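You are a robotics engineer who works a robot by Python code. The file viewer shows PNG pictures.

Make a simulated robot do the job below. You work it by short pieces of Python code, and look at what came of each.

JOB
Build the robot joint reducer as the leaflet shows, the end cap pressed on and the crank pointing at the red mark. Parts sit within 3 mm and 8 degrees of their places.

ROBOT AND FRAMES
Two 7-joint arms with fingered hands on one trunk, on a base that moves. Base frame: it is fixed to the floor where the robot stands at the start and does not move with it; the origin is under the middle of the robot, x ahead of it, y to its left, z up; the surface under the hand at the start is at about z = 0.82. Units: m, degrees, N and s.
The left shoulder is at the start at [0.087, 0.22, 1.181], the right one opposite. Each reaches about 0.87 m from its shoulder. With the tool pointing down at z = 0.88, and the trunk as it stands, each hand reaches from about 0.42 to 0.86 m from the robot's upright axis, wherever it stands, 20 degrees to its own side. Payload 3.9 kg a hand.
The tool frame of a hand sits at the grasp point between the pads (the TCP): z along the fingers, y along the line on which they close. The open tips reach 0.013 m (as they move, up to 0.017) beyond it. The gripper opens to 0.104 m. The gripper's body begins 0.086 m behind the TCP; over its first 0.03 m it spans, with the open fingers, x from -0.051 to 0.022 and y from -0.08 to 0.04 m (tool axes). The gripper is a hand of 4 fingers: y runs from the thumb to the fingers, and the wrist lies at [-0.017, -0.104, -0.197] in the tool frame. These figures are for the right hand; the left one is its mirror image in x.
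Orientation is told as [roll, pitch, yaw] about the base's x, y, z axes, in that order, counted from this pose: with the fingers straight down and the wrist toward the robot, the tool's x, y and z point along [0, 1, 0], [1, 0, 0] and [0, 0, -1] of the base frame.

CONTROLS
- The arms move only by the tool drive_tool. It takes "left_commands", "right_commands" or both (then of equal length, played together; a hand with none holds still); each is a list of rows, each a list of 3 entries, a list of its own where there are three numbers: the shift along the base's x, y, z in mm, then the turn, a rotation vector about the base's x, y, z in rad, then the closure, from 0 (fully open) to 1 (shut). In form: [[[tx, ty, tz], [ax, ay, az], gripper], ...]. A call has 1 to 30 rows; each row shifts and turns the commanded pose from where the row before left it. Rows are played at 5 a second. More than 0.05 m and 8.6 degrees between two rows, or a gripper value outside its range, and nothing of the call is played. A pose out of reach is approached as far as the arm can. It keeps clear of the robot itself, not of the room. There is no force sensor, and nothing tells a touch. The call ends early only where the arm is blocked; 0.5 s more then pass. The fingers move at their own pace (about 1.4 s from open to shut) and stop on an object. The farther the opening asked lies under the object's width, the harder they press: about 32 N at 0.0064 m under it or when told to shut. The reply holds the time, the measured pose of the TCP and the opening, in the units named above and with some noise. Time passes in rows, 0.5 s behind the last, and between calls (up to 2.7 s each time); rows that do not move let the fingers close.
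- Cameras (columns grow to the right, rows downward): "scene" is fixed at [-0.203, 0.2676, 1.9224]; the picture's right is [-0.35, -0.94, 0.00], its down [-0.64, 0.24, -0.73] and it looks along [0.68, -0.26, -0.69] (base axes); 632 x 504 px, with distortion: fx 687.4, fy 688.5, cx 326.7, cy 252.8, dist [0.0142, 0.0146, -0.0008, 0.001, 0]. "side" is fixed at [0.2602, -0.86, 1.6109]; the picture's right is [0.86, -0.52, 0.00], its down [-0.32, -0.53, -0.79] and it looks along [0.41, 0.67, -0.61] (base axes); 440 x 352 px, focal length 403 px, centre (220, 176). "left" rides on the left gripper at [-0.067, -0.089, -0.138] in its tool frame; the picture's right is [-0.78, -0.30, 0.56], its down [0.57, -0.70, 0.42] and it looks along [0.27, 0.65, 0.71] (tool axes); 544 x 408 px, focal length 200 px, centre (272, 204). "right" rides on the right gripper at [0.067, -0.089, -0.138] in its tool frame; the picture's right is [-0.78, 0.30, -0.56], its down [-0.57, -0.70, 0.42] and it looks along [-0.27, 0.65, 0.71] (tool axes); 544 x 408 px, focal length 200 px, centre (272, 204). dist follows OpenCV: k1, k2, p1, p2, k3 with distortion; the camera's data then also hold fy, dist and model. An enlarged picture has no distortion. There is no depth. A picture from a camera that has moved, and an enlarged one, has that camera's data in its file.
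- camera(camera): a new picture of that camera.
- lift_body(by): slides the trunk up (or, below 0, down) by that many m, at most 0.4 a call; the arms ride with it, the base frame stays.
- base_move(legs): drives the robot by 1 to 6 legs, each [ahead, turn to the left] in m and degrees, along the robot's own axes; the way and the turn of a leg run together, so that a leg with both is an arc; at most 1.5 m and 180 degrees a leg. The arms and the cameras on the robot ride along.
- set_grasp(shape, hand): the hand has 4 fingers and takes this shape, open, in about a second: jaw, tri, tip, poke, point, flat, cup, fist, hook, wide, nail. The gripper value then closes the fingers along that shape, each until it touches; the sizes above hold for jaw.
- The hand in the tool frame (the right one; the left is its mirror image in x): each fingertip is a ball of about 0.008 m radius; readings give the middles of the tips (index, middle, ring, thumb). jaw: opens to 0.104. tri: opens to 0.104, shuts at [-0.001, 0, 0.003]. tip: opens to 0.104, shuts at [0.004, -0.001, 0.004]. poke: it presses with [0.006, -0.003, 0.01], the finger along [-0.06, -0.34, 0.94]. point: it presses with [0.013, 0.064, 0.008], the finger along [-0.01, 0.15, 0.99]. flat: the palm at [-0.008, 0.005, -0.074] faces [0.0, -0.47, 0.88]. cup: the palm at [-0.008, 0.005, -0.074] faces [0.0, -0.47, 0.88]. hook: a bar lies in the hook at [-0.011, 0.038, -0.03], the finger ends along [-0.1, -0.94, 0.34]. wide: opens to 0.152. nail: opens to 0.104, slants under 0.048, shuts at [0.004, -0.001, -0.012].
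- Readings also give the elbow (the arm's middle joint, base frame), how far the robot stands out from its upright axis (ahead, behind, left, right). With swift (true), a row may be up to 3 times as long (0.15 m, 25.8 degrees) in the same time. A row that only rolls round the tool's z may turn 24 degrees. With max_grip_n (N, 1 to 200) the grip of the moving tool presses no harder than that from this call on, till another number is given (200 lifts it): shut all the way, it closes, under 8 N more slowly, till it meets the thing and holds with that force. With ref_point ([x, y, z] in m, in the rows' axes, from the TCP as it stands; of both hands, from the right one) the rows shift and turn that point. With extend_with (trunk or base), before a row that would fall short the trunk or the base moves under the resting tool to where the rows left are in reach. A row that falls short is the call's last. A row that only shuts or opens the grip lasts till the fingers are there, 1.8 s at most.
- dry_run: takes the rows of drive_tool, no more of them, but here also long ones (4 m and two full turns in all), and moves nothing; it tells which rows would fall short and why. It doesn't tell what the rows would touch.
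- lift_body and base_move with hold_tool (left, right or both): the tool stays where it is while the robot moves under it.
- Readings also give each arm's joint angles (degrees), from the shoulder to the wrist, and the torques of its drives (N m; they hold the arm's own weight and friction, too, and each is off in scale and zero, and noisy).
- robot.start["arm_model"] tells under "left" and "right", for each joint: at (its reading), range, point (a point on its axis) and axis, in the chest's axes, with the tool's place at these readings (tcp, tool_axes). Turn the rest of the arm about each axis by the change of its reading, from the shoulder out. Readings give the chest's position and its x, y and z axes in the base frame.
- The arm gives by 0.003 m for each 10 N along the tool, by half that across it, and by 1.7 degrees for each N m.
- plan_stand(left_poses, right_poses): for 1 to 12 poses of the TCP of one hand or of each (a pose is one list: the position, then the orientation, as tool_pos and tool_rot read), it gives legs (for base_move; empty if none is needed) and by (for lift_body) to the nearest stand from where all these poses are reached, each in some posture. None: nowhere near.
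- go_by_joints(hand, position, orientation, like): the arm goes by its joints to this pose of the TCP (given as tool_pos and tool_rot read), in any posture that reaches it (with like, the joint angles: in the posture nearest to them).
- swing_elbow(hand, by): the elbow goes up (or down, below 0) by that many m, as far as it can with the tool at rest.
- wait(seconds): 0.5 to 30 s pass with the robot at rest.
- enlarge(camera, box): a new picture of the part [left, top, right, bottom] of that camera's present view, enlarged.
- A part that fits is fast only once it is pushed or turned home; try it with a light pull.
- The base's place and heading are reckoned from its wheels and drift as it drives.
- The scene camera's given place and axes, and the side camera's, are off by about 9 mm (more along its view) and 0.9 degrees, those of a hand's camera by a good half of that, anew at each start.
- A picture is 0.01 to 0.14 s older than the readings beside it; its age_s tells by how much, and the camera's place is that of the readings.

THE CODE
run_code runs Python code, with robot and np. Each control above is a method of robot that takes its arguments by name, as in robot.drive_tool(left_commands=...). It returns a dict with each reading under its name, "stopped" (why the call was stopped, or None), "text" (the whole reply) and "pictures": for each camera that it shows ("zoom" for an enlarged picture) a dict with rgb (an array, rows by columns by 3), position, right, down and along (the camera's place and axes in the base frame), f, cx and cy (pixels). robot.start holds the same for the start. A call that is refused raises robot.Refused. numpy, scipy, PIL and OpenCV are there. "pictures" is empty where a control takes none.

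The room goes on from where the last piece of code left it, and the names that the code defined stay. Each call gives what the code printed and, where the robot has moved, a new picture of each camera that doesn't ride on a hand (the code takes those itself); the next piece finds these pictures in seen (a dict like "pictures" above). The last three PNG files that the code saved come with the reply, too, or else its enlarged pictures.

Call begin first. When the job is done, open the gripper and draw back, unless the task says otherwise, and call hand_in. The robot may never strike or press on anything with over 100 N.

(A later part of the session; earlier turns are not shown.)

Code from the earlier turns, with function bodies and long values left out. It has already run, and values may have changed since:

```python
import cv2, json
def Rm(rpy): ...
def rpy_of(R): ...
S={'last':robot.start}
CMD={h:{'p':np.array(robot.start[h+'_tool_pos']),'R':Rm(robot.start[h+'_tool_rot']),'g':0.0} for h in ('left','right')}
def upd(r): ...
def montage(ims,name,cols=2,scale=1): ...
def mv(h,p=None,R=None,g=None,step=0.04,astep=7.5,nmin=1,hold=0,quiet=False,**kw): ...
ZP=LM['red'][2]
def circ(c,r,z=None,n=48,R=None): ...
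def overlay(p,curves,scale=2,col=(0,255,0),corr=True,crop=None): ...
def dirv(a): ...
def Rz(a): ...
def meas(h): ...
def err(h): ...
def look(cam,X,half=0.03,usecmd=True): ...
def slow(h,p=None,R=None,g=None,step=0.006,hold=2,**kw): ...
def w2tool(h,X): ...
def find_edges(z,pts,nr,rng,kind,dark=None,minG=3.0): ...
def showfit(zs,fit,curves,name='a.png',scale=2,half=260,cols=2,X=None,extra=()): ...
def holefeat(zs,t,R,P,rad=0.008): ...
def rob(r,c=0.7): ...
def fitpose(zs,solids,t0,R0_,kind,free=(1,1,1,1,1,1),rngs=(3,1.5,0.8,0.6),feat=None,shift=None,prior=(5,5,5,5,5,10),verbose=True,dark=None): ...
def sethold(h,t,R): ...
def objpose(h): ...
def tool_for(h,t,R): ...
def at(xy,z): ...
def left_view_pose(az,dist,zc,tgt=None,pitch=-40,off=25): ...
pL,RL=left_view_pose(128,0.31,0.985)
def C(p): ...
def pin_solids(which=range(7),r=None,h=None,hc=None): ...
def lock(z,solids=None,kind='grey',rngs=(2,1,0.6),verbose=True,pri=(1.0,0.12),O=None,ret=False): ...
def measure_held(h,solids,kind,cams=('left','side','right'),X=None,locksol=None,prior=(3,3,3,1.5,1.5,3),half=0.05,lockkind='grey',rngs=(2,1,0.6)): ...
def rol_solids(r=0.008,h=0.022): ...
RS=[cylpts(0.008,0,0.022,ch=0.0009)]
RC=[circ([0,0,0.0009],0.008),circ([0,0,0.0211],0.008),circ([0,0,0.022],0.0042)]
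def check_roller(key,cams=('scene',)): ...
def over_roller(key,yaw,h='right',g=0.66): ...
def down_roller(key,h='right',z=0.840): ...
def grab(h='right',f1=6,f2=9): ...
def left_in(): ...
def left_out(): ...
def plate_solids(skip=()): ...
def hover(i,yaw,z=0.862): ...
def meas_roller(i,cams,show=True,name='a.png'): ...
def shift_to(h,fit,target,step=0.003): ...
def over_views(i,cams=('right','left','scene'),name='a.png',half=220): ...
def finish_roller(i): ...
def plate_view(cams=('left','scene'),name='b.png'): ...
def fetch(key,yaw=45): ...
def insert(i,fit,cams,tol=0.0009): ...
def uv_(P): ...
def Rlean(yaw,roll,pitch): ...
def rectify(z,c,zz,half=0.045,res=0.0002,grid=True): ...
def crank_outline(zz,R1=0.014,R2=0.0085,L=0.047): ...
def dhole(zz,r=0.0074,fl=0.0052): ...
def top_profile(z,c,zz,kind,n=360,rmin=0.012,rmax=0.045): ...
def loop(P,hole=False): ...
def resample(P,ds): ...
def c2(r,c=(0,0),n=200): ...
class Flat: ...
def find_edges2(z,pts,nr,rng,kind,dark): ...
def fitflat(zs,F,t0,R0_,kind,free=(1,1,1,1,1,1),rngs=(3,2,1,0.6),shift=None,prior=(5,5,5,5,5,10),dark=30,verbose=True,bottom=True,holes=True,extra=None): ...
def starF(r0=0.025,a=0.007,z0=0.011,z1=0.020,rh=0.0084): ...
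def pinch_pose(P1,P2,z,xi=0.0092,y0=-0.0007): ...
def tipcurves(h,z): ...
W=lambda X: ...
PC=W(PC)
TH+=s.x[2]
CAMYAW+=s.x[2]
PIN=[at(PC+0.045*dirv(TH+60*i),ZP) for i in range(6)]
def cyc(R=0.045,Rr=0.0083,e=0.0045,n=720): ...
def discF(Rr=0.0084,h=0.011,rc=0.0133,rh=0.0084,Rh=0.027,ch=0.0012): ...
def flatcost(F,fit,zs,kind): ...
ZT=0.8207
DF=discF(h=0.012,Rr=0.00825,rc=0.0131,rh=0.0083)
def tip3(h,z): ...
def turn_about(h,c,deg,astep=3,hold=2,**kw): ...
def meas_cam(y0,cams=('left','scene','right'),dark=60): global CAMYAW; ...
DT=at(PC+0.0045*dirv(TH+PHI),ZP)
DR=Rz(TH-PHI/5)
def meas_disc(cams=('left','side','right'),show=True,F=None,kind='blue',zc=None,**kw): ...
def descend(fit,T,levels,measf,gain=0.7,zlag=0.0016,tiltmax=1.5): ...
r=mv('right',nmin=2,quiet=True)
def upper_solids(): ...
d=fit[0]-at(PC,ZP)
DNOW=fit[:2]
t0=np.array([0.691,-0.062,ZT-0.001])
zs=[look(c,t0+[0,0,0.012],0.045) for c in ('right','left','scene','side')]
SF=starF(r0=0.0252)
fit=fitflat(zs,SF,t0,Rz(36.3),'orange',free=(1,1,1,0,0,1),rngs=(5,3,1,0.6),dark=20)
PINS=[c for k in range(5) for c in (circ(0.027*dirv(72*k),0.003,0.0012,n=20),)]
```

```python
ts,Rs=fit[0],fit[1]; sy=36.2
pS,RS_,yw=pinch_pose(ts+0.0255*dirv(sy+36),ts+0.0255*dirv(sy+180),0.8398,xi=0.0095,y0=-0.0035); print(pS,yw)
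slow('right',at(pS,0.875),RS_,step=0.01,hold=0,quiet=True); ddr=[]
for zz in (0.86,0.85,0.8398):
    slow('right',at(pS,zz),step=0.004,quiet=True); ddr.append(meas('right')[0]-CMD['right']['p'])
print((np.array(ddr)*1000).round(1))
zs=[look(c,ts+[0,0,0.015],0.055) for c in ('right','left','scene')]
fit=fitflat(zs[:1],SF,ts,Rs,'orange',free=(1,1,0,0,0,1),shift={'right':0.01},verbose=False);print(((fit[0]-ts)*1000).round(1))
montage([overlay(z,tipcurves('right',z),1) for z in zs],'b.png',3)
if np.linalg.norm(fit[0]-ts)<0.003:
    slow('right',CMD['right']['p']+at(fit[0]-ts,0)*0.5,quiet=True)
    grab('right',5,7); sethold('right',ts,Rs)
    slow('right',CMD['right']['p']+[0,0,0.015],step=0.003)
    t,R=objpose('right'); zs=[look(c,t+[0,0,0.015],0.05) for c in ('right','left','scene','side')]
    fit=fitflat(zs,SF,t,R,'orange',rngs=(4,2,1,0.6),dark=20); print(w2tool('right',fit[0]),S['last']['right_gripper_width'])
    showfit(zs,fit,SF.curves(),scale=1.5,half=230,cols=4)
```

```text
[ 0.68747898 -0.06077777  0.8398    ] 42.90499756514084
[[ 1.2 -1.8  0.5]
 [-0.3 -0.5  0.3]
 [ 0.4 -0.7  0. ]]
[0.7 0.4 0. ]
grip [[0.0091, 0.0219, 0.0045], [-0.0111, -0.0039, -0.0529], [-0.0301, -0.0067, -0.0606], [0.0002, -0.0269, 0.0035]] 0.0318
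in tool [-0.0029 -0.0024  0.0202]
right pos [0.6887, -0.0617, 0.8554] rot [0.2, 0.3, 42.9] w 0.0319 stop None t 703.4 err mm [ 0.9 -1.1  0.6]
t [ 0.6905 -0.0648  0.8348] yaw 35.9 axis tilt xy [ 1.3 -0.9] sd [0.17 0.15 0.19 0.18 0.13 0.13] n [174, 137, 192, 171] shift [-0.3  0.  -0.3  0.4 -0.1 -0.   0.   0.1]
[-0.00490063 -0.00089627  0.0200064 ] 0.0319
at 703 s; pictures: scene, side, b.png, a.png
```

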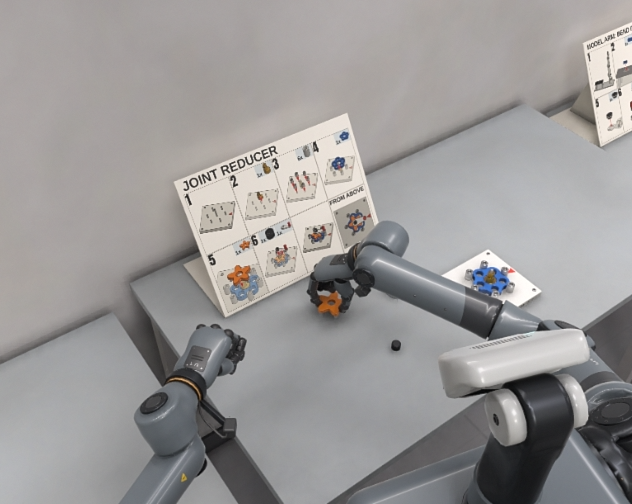

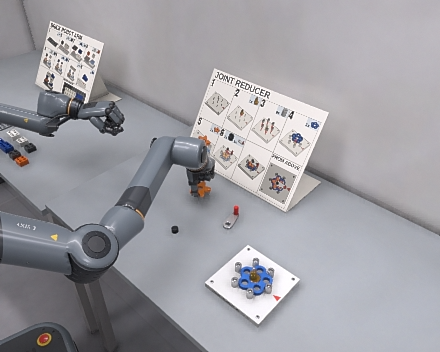

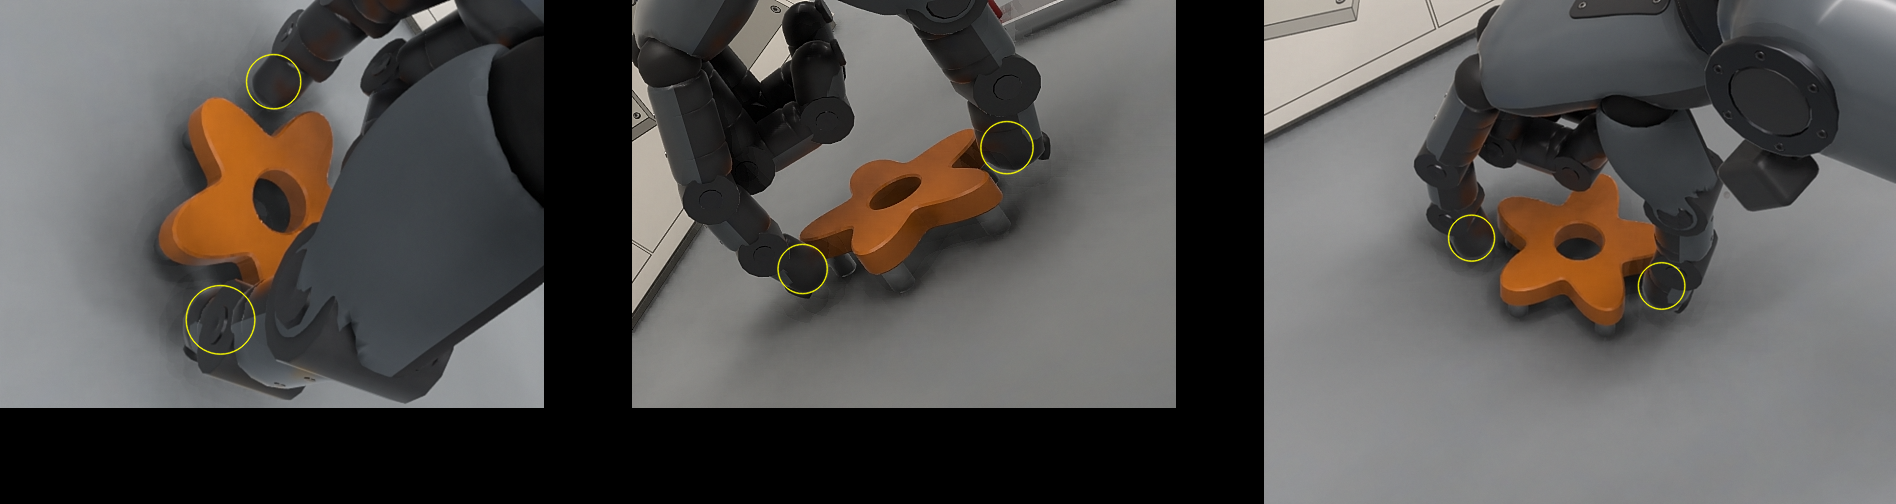

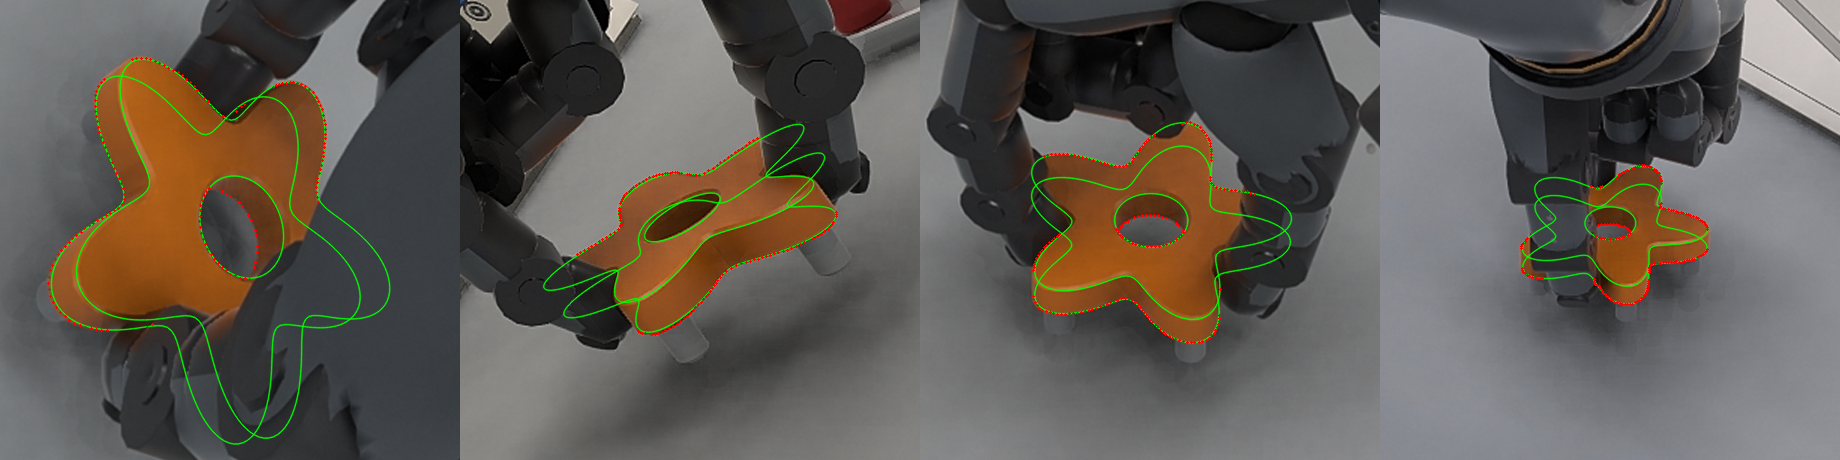

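```python
sethold('right',fit[0],fit[1])
SR=DNOW[1]; syaw=np.degrees(np.arctan2(SR[1,0],SR[0,0]))+36+72; SR=Rz(syaw); print(syaw)
slow('right',at(CMD['right']['p'],0.925),step=0.012,hold=0,quiet=True)
p,R=tool_for('right',at(PC,0.90),SR); print(p,rpy_of(R))
mv('right',p,R,step=0.016,astep=3,hold=2)
mv('left',pL+[-0.03,0.05,0.04],RL,step=0.035,quiet=True); mv('left',pL,RL,step=0.02,hold=2,quiet=True)
slow('right',*tool_for('right',at(PC,ZP+0.040),SR),quiet=True)
_ps=plate_solids
def plate_solids(): return upper_solids()
def meas_star(cams=('left','scene','side','right'),show=True):
    t,R=objpose('right'); zs=[]
    for c in cams:
        z=look(c,at(PC,(t[2]+0.015+0.85)/2),0.06 if c!='right' else 0.07); q=lock(z,upper_solids(),verbose=False,rngs=(3,1.5,0.6) if c=='right' else (2,1,0.6))
        if c in('scene','side'): q=dict(C(z),locked=True,sg=0.12)
        if c=='right': q['sg']=0.4
        zs.append(q)
    fit=fitflat(zs,SF,t,R,'orange',dark=20,rngs=(3,1.5,0.6)); print('vs expected',((fit[0]-t)*1000).round(1))
    if show: showfit(zs,fit,SF.curves()+PINS,scale=1.4,half=240,cols=len(cams),extra=[(c+PIN[i],(255,255,0)) for i in range(6) for c in RC[1:2]])
    return zs,fit
zs,fit=meas_star(); print('vs target',((fit[0]-at(PC,ZP))*1000).round(1))
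```

```text
in tool [-0.0049 -0.0009  0.02  ]
28.234316084568704
[ 0.6368024  -0.40221018  0.91987025] [-1.56220542 -0.33384374 35.21307954]
right pos [0.6384, -0.4019, 0.92] rot [-1.8, -0.4, 35.3] w 0.0301 stop None t 709.9 err mm [1.6 0.3 0.1]
t [ 0.6386 -0.4062  0.8761] yaw 27.7 axis tilt xy [ 0.9 -0.9] sd [0.13 0.12 0.11 0.17 0.16 0.16] n [135, 157, 125, 159] shift [-0.1 -0.   0.   0.1  0.   0.1  0.1 -0.4]
vs expected [-0.7  0.9 -0.3]
vs target [-0.7  0.9 39.7]
at 715 s; pictures: scene, side, a.png
```

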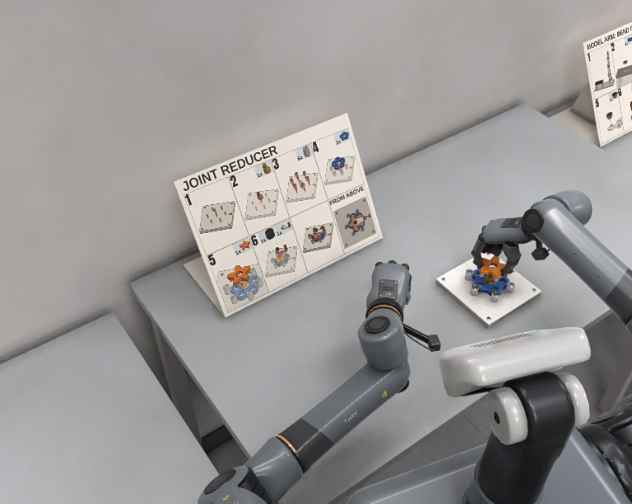

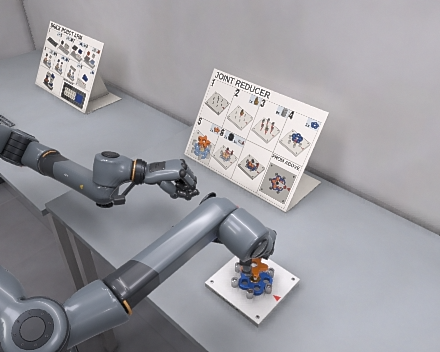

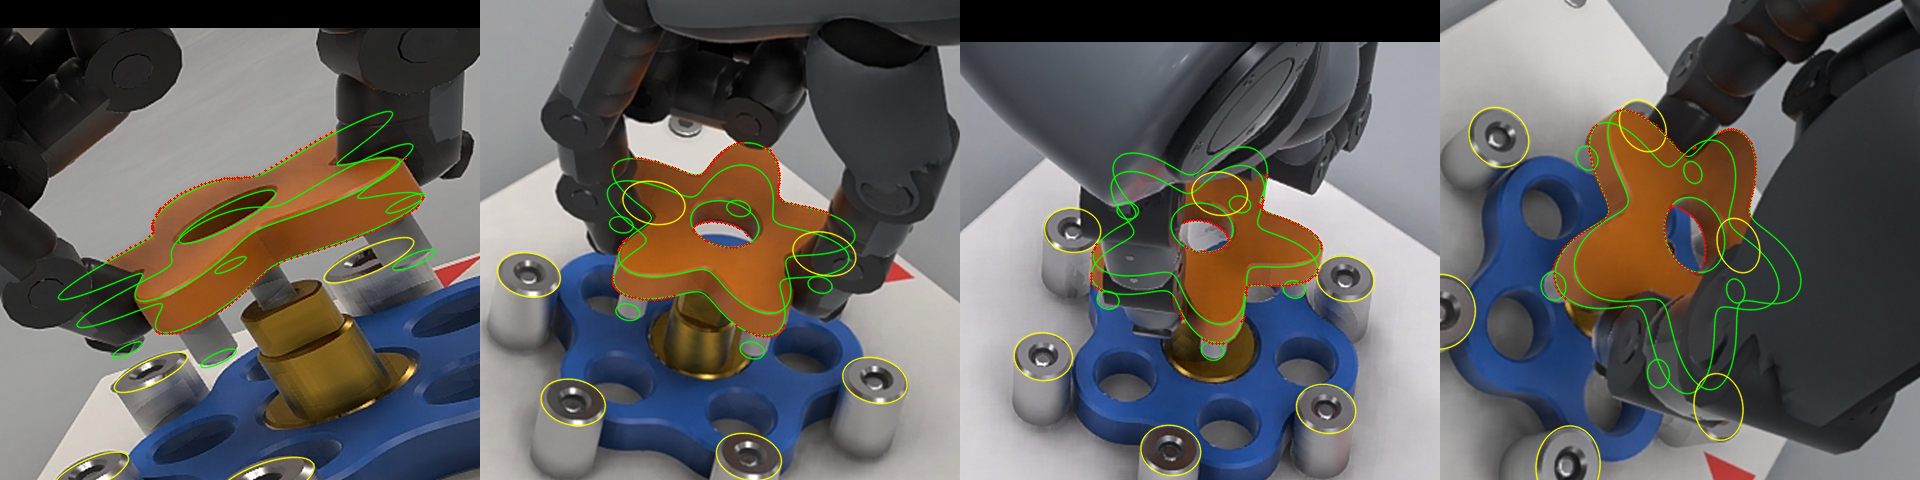

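```python
for zz in (0.029,0.0195):
    sethold('right',fit[0],fit[1]); slow('right',*tool_for('right',at(PC,ZP+zz),SR),step=0.002,quiet=True)
    zs,fit=meas_star(); print('vs target',((fit[0]-at(PC,ZP))*1000).round(1))
    if np.linalg.norm((fit[0]-PC)[:2])>0.0012 or fit[0][2]-ZP-zz>0.0016: break
```

```text
in tool [-0.0037 -0.001   0.0203]
t [ 0.6393 -0.4072  0.8657] yaw 28.2 axis tilt xy [ 0.2 -0.1] sd [0.13 0.13 0.11 0.18 0.17 0.16] n [121, 153, 116, 162] shift [-0.   0.   0.   0.   0.   0.1 -0.1 -0.4]
vs expected [ 0.  -0.1  0.3]
vs target [ 0.  -0.1 29.3]
in tool [-0.0038 -0.001   0.02  ]
t [ 0.6404 -0.4065  0.8558] yaw 28.4 axis tilt xy [-0.3 -0.2] sd [0.14 0.13 0.12 0.2  0.18 0.16] n [116, 130, 95, 133] shift [-0.1 -0.  -0.   0.1  0.   0.1 -0.2 -0.6]
vs expected [ 1.1  0.6 -0.1]
vs target [ 1.1  0.6 19.4]
at 718 s; pictures: scene, side, a.png
```

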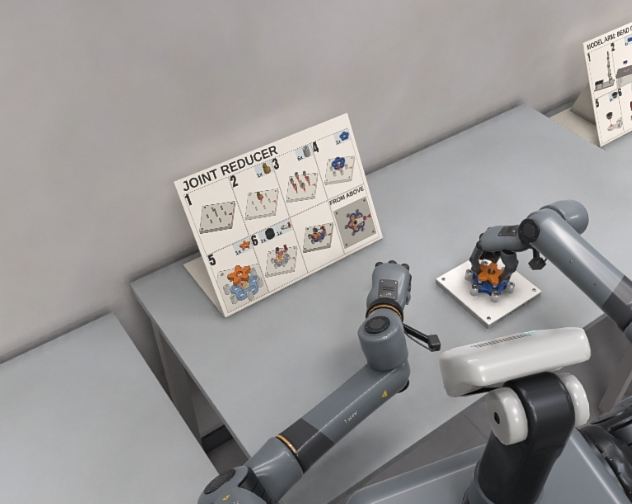

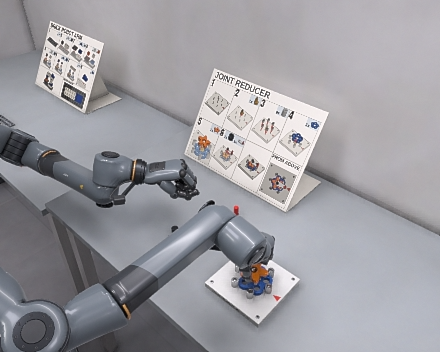

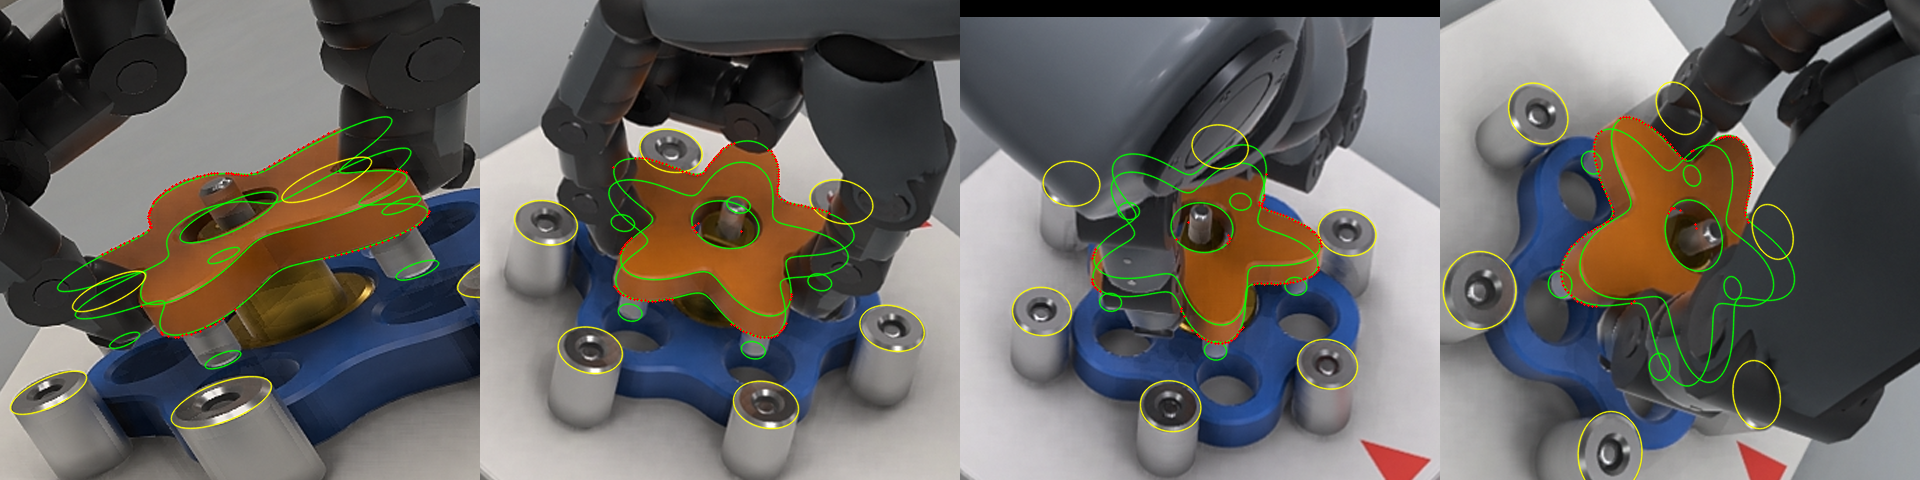

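```python
fit,ok=descend(fit,PC,(0.0178,0.0145),meas_star)
print(ok)
```

```text
t [ 0.6394 -0.4065  0.8538] yaw 27.4 axis tilt xy [-0.  -0.2] sd [0.14 0.13 0.12 0.21 0.18 0.16] n [103, 135, 88, 134] shift [-0.  -0.  -0.   0.1  0.1  0.1 -0.1 -0.6]
vs expected [ 0.1  0.6 -0.5]
  level 0.0178 vs target [ 0.1  0.6 17.3] w 0.0317
t [ 0.6394 -0.407   0.8512] yaw 28.3 axis tilt xy [-0.8 -0.7] sd [0.13 0.13 0.12 0.21 0.18 0.16] n [104, 134, 95, 123] shift [-0.  -0.   0.   0.1  0.1  0.1 -0.1 -0.6]
vs expected [0.1 0.1 0.2]
  level 0.0145 vs target [ 0.1  0.1 14.7] w 0.0306
True
at 721 s; pictures: scene, side, a.png
```

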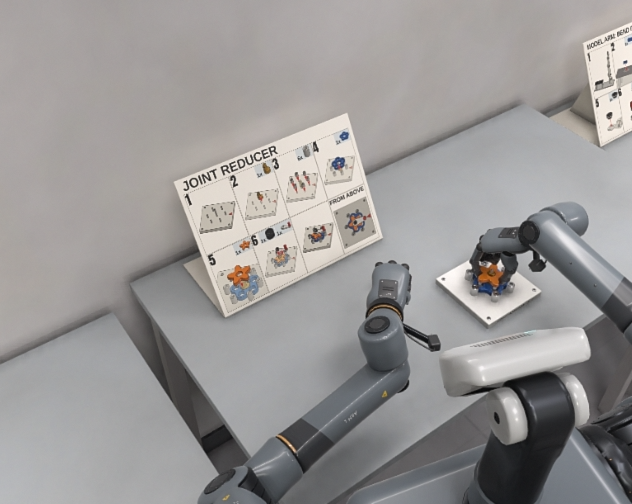

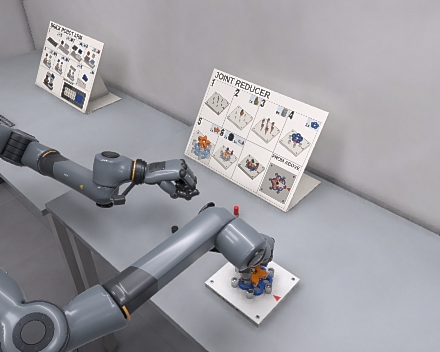

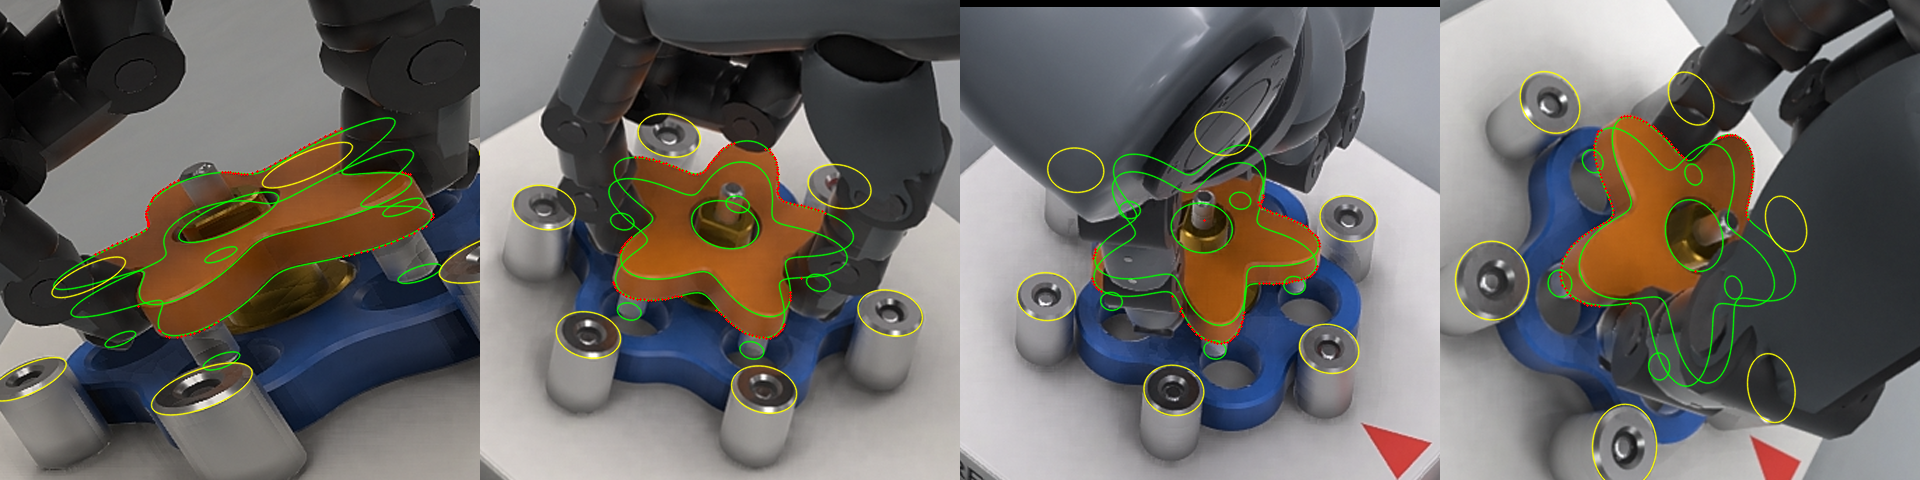

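```python
fit,ok=descend(fit,PC,(0.012,0.009,0.0065),meas_star,tiltmax=2.5)
print(ok)
```

```text
t [ 0.6406 -0.4062  0.8446] yaw 31.1 axis tilt xy [-6.3 -3.7] sd [0.13 0.13 0.12 0.23 0.2  0.14] n [97, 151, 122, 109] shift [-0.  -0.  -0.1  0.1  0.   0.1 -0.1 -0.5]
vs expected [ 1.3  0.9 -3.8]
  level 0.012 vs target [1.3 0.9 8.2] w 0.0247
  LAG/TILT
False
at 722 s; pictures: scene, side, a.png
```

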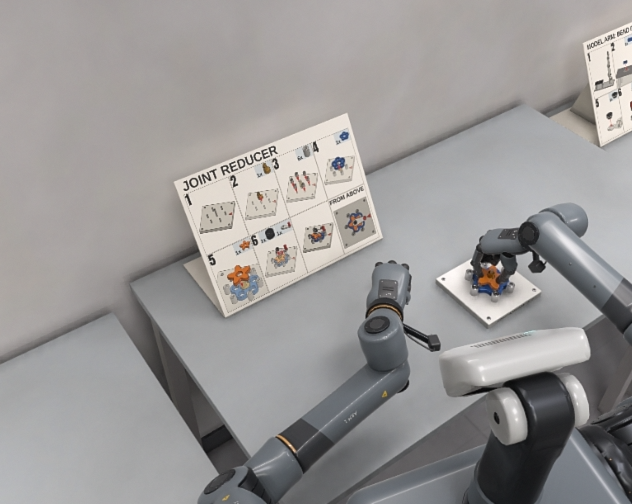

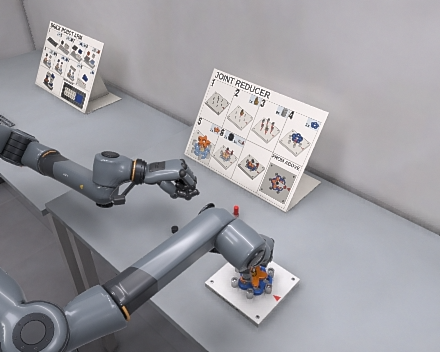

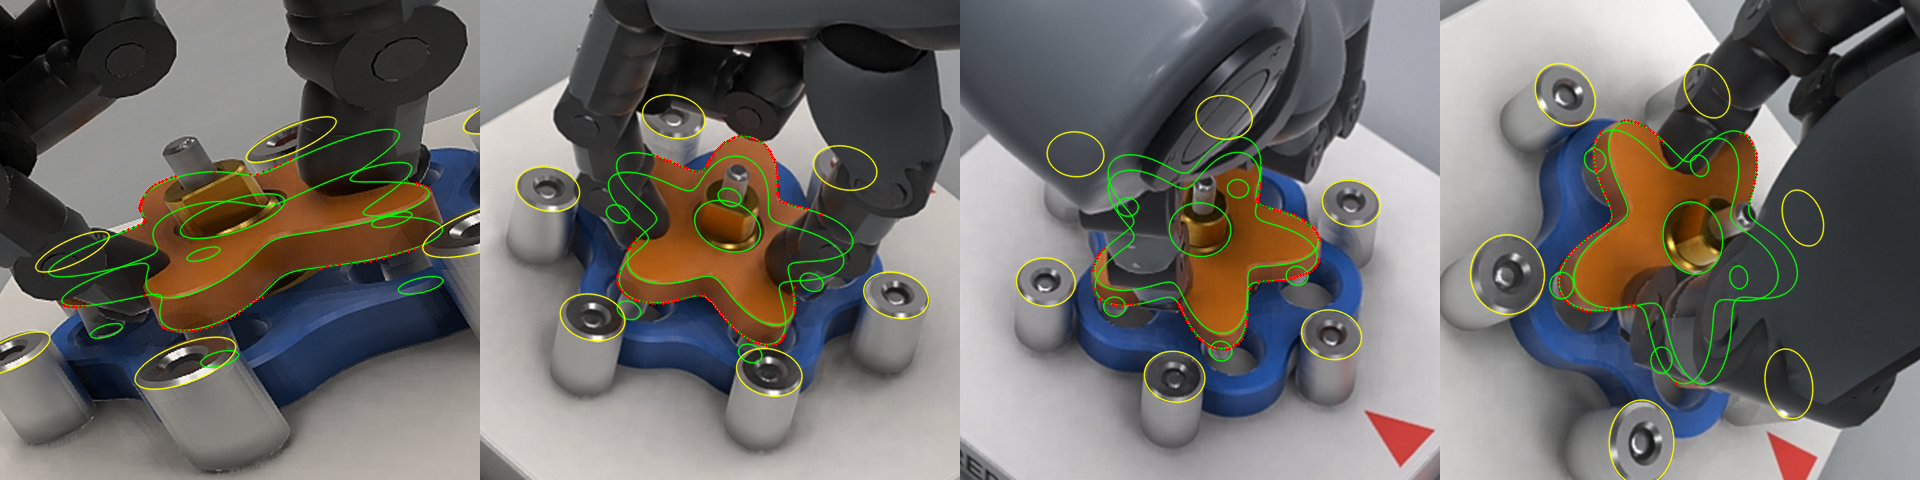

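```python
r=upd(robot.wait(seconds=0.5)); print(r['right_gripper_width'],r['right_fingertips'])
zs=[look(c,at(PC,0.852),0.045) for c in ('left','scene','side','right')]
montage(zs,'a.png',2,scale=1.5)
```

```text
0.0243 [[0.0088, 0.0169, 0.0048], [-0.0114, -0.0033, -0.0518], [-0.0301, -0.0067, -0.0606], [0.0006, -0.0212, 0.0026]]
at 723 s; pictures: scene, side, a.png
```

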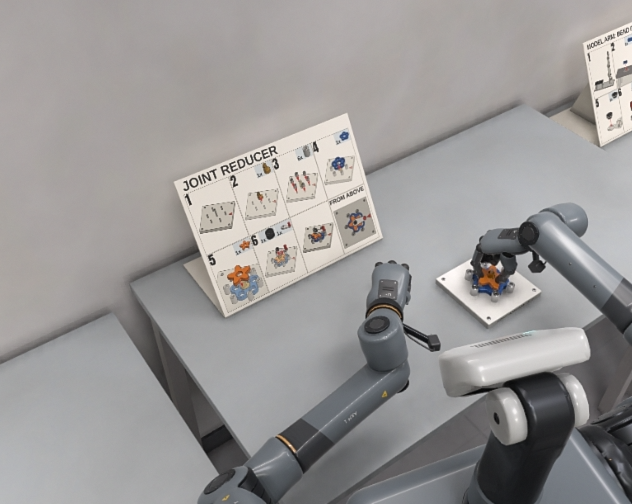

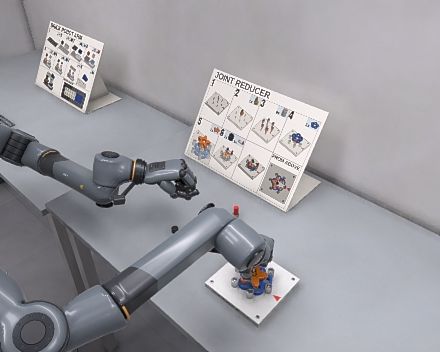

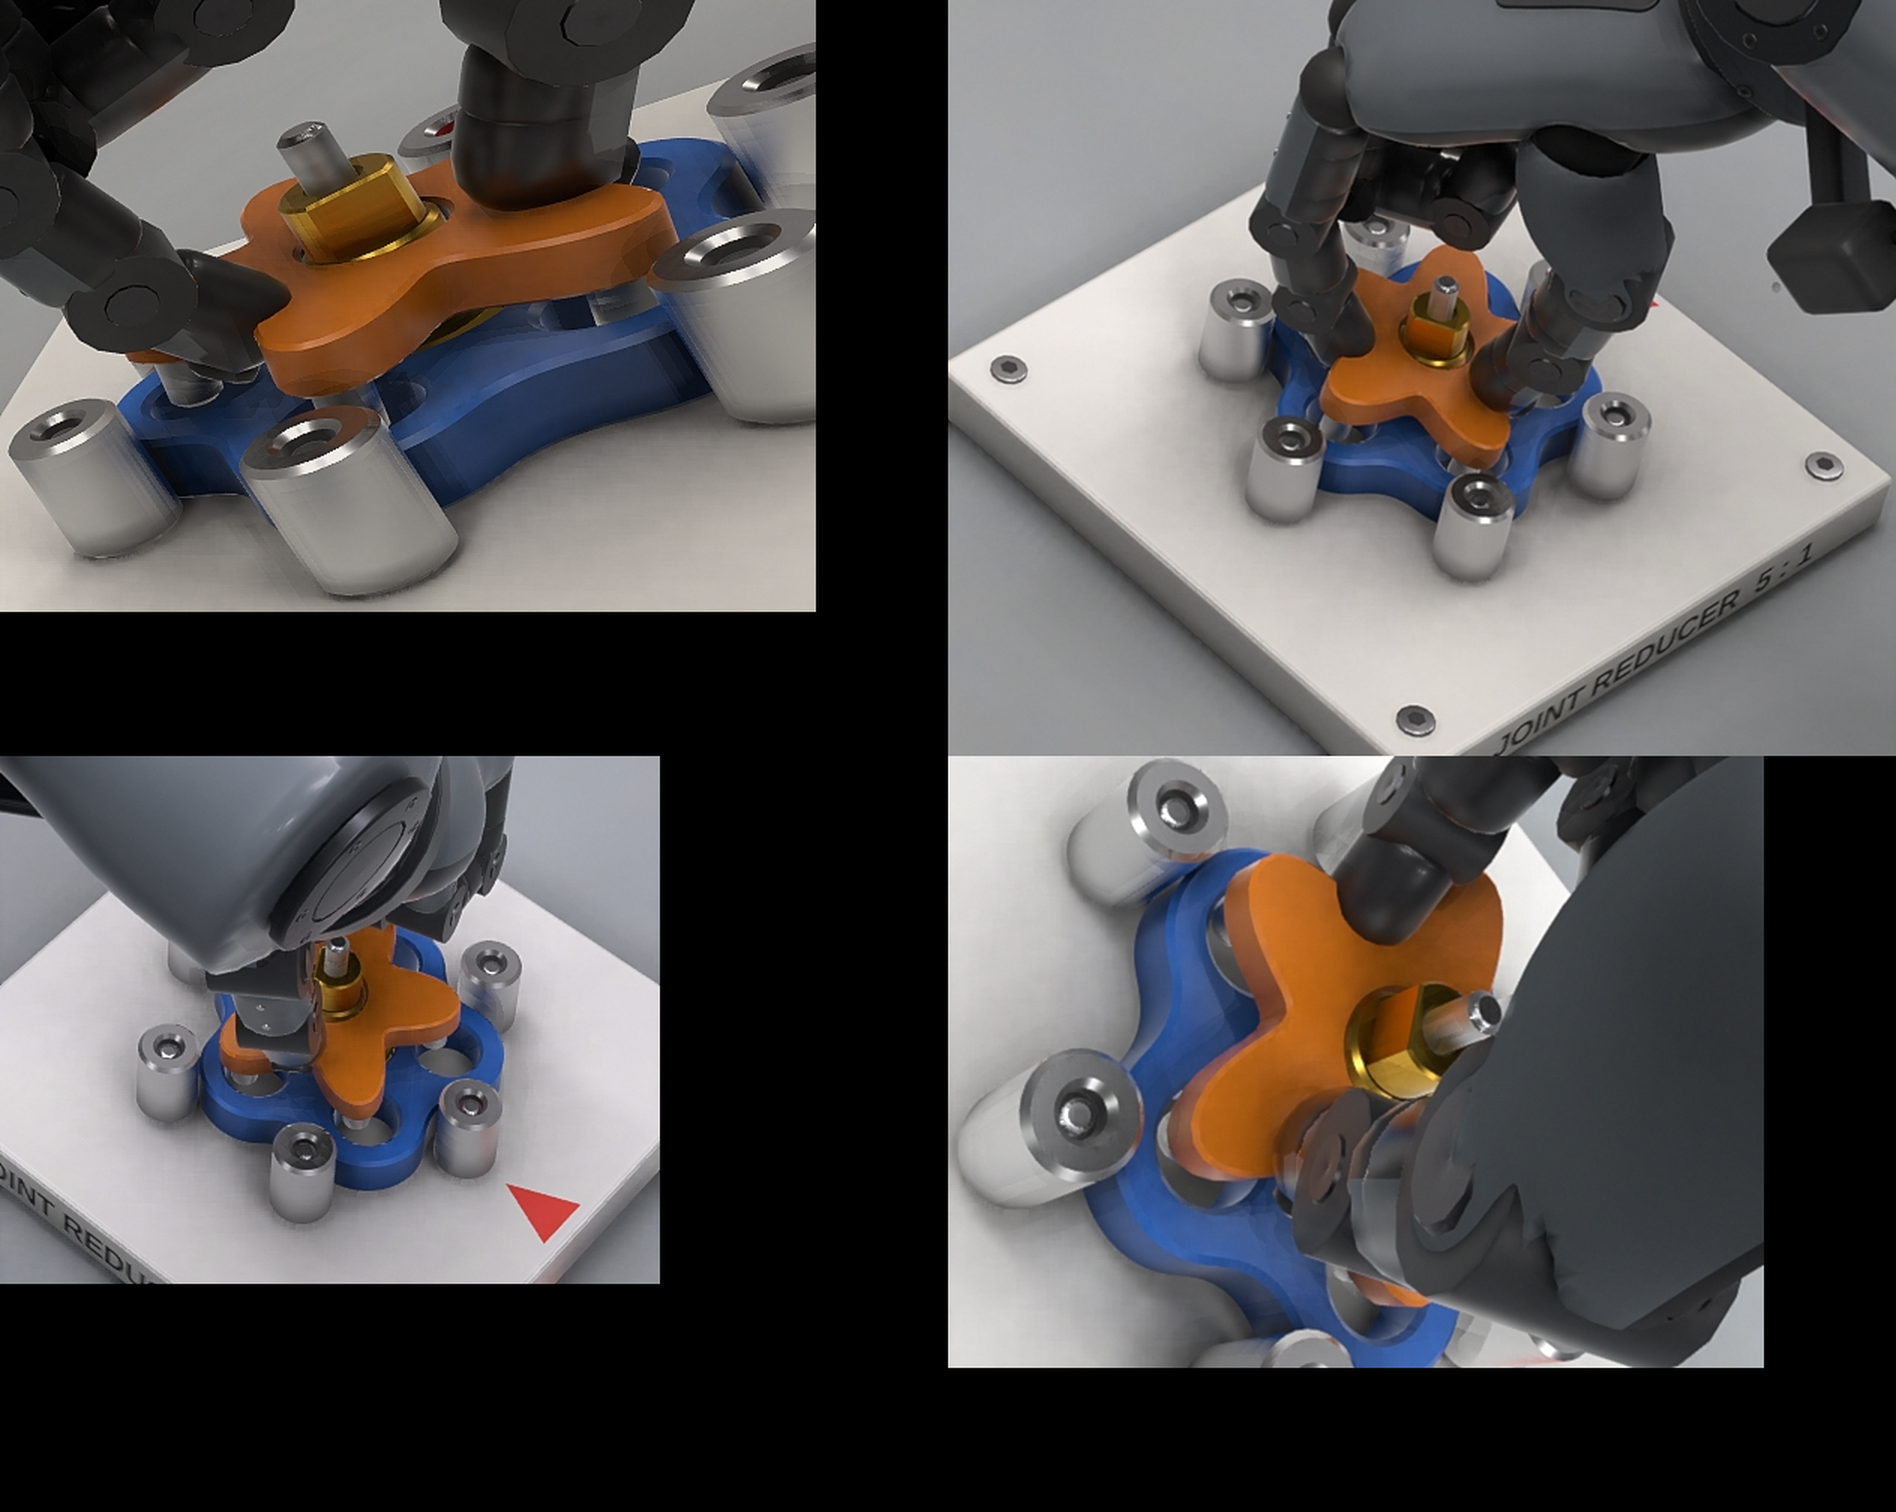

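```python
mv('right',g=0.70,nmin=3,hold=2)
mv('right',g=0.63,nmin=2,hold=3)
print(S['last']['right_gripper_width'],S['last']['right_fingertips'])
zs=[look(c,at(PC,0.852),0.045) for c in ('left','scene','side','right')]
montage(zs,'a.png',2,scale=1.2)
```

```text
right pos [0.6379, -0.4031, 0.8693] rot [-3.2, -0.7, 35.7] w 0.0303 stop None t 724.4 err mm [1.7 0.5 0.9]
right pos [0.638, -0.4031, 0.8693] rot [-3.2, -0.7, 35.7] w 0.0376 stop None t 725.8 err mm [1.8 0.5 0.9]
0.0376 [[0.0097, 0.026, 0.0038], [-0.0109, -0.0038, -0.0463], [-0.0309, -0.0069, -0.0534], [0.0, -0.0283, 0.0032]]
at 726 s; pictures: scene, side, a.png
```

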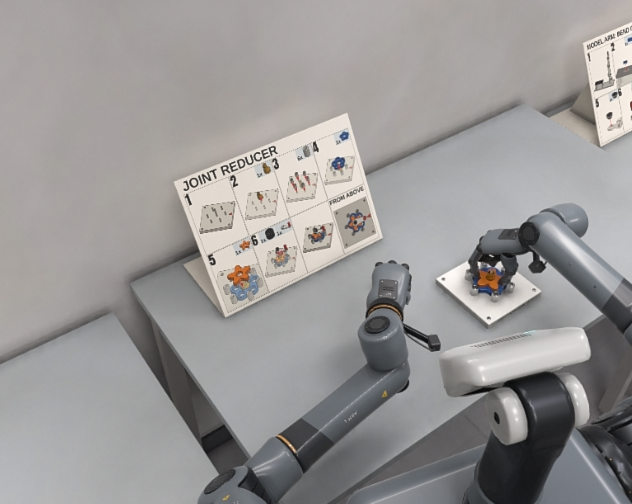

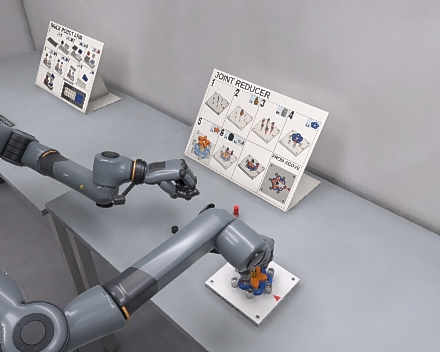

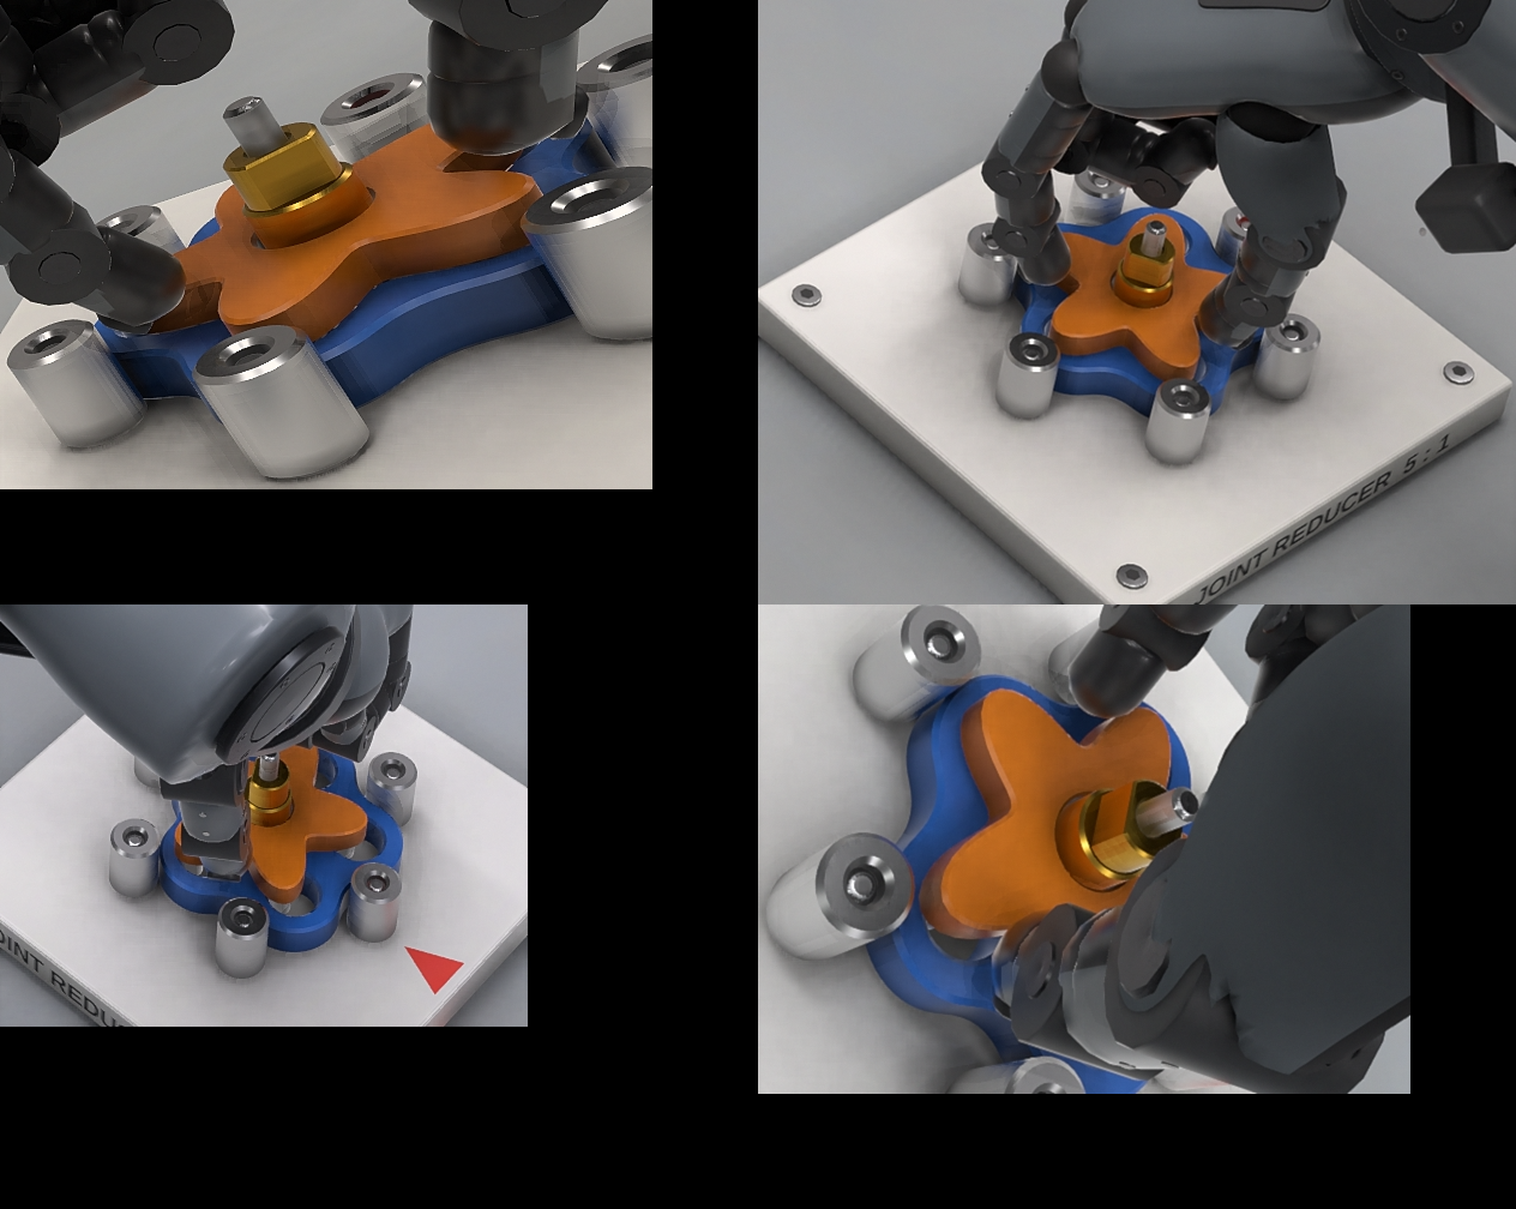

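```python
slow('right',CMD['right']['p']+[0,0,0.012],step=0.003)
slow('right',CMD['right']['p']+[0,0,0.06],step=0.012)
zs=[]
for c in ('left','scene','side','right'):
    z=look(c,at(PC,0.852),0.06); q=lock(z,upper_solids(),verbose=True,rngs=(3,1.5,0.6) if c=='right' else (2,1,0.6))
    if c in('scene','side'): q=dict(C(z),locked=True,sg=0.12)
    zs.append(q)
fit=fitflat(zs,SF,at(PC,ZP+0.001),Rz(28.2),'orange',dark=20,rngs=(3,1.5,0.6)); print(((fit[0]-at(PC,ZP))*1000).round(1))
showfit(zs,fit,SF.curves(),scale=1.4,half=240,cols=4)
```

```text
right pos [0.6379, -0.4023, 0.8799] rot [-3.2, -0.7, 35.7] w 0.0377 stop None t 727.1 err mm [ 1.7  1.3 -0.5]
right pos [0.6369, -0.4033, 0.9418] rot [-3.2, -0.7, 35.8] w 0.0377 stop None t 728.6 err mm [0.7 0.3 1.4]
lock left [-0.01 -0.36 -0.53 -0.01  0.07 -0.09] 306 px shift mm [ 0.03 -0.57] med -0.03
lock scene [ 0.17  0.03  0.   -0.    0.    0.  ] 286 px shift mm [0.19 0.2 ] med 0.02
lock side [ 0.12  0.04  0.1  -0.   -0.   -0.  ] 234 px shift mm [-0.12  0.19] med -0.01
lock right [-0.1   1.26  1.02 -0.17  0.07  0.04] 285 px shift mm [0.38 2.05] med -0.01
t [ 0.6395 -0.4071  0.8378] yaw 30.3 axis tilt xy [-0.3 -0.2] sd [0.1  0.09 0.11 0.18 0.14 0.11] n [136, 211, 212, 208] shift [ 0.   0.   0.   0.  -0.   0.1  0.1 -0.1]
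[0.2 0.  1.3]
at 729 s; pictures: scene, side, a.png
```

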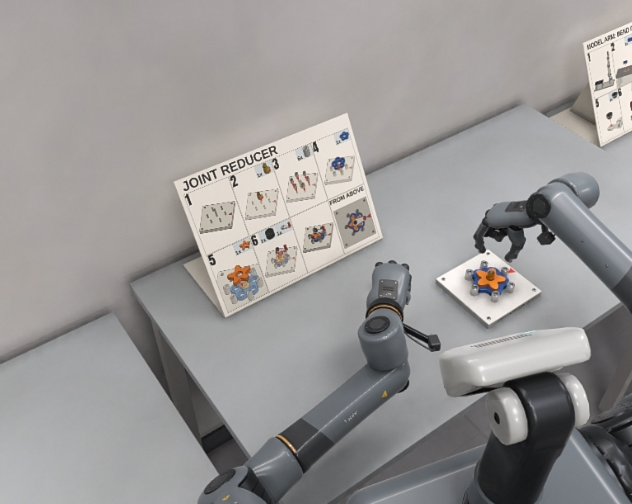

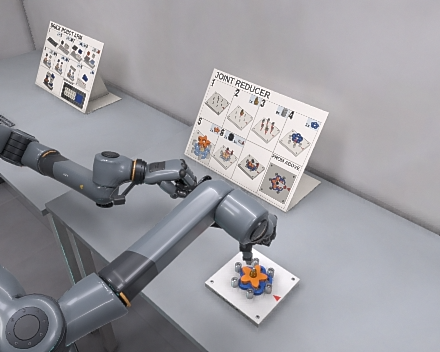

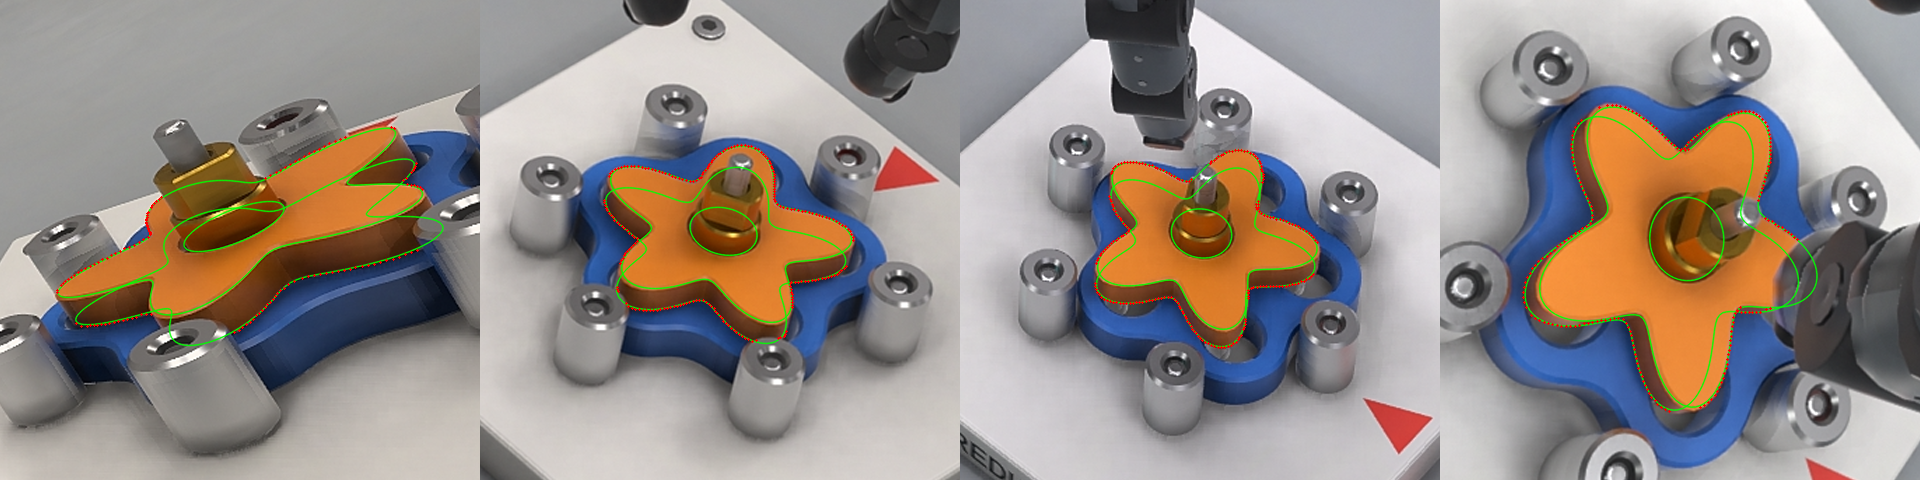

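```python
zs=[lock(look(c,at(PC,0.865),0.05),upper_solids(),verbose=False,rngs=(3,1.5,0.6)) for c in ('left','scene','side','right')]
z2=[look(c,at(PC,0.87),0.018) for c in ('left','scene','side','right')]
montage(z2,'a.png',2,scale=1.2)
def dshape(yaw,R,fl,z,c=PC):
    a0=np.degrees(np.arccos(-fl/R)); a=np.radians(np.linspace(-a0,a0,60)); P=np.c_[R*np.cos(a),R*np.sin(a),np.zeros(60)]; P=np.r_[P,P[:1]]
    return P@Rz(yaw).T+at(c,z)
ims=[]
for q in zs:
    im=rectify(q,PC,ZP+0.0368,half=0.014,res=0.00006,grid=False).copy(); n=im.shape[0]
    P=dshape(CAMYAW,0.007,0.0049,0); uv=np.c_[n/2+(P[:,0]-PC[0])/0.00006,n/2-(P[:,1]-PC[1])/0.00006]
    cv2.polylines(im,[np.round(uv*16).astype(np.int32)],False,(0,255,0),1,cv2.LINE_AA,4); ims.append(im)
montage(ims,'b.png',4)
```

```text
at 729 s; pictures: a.png, b.png
```

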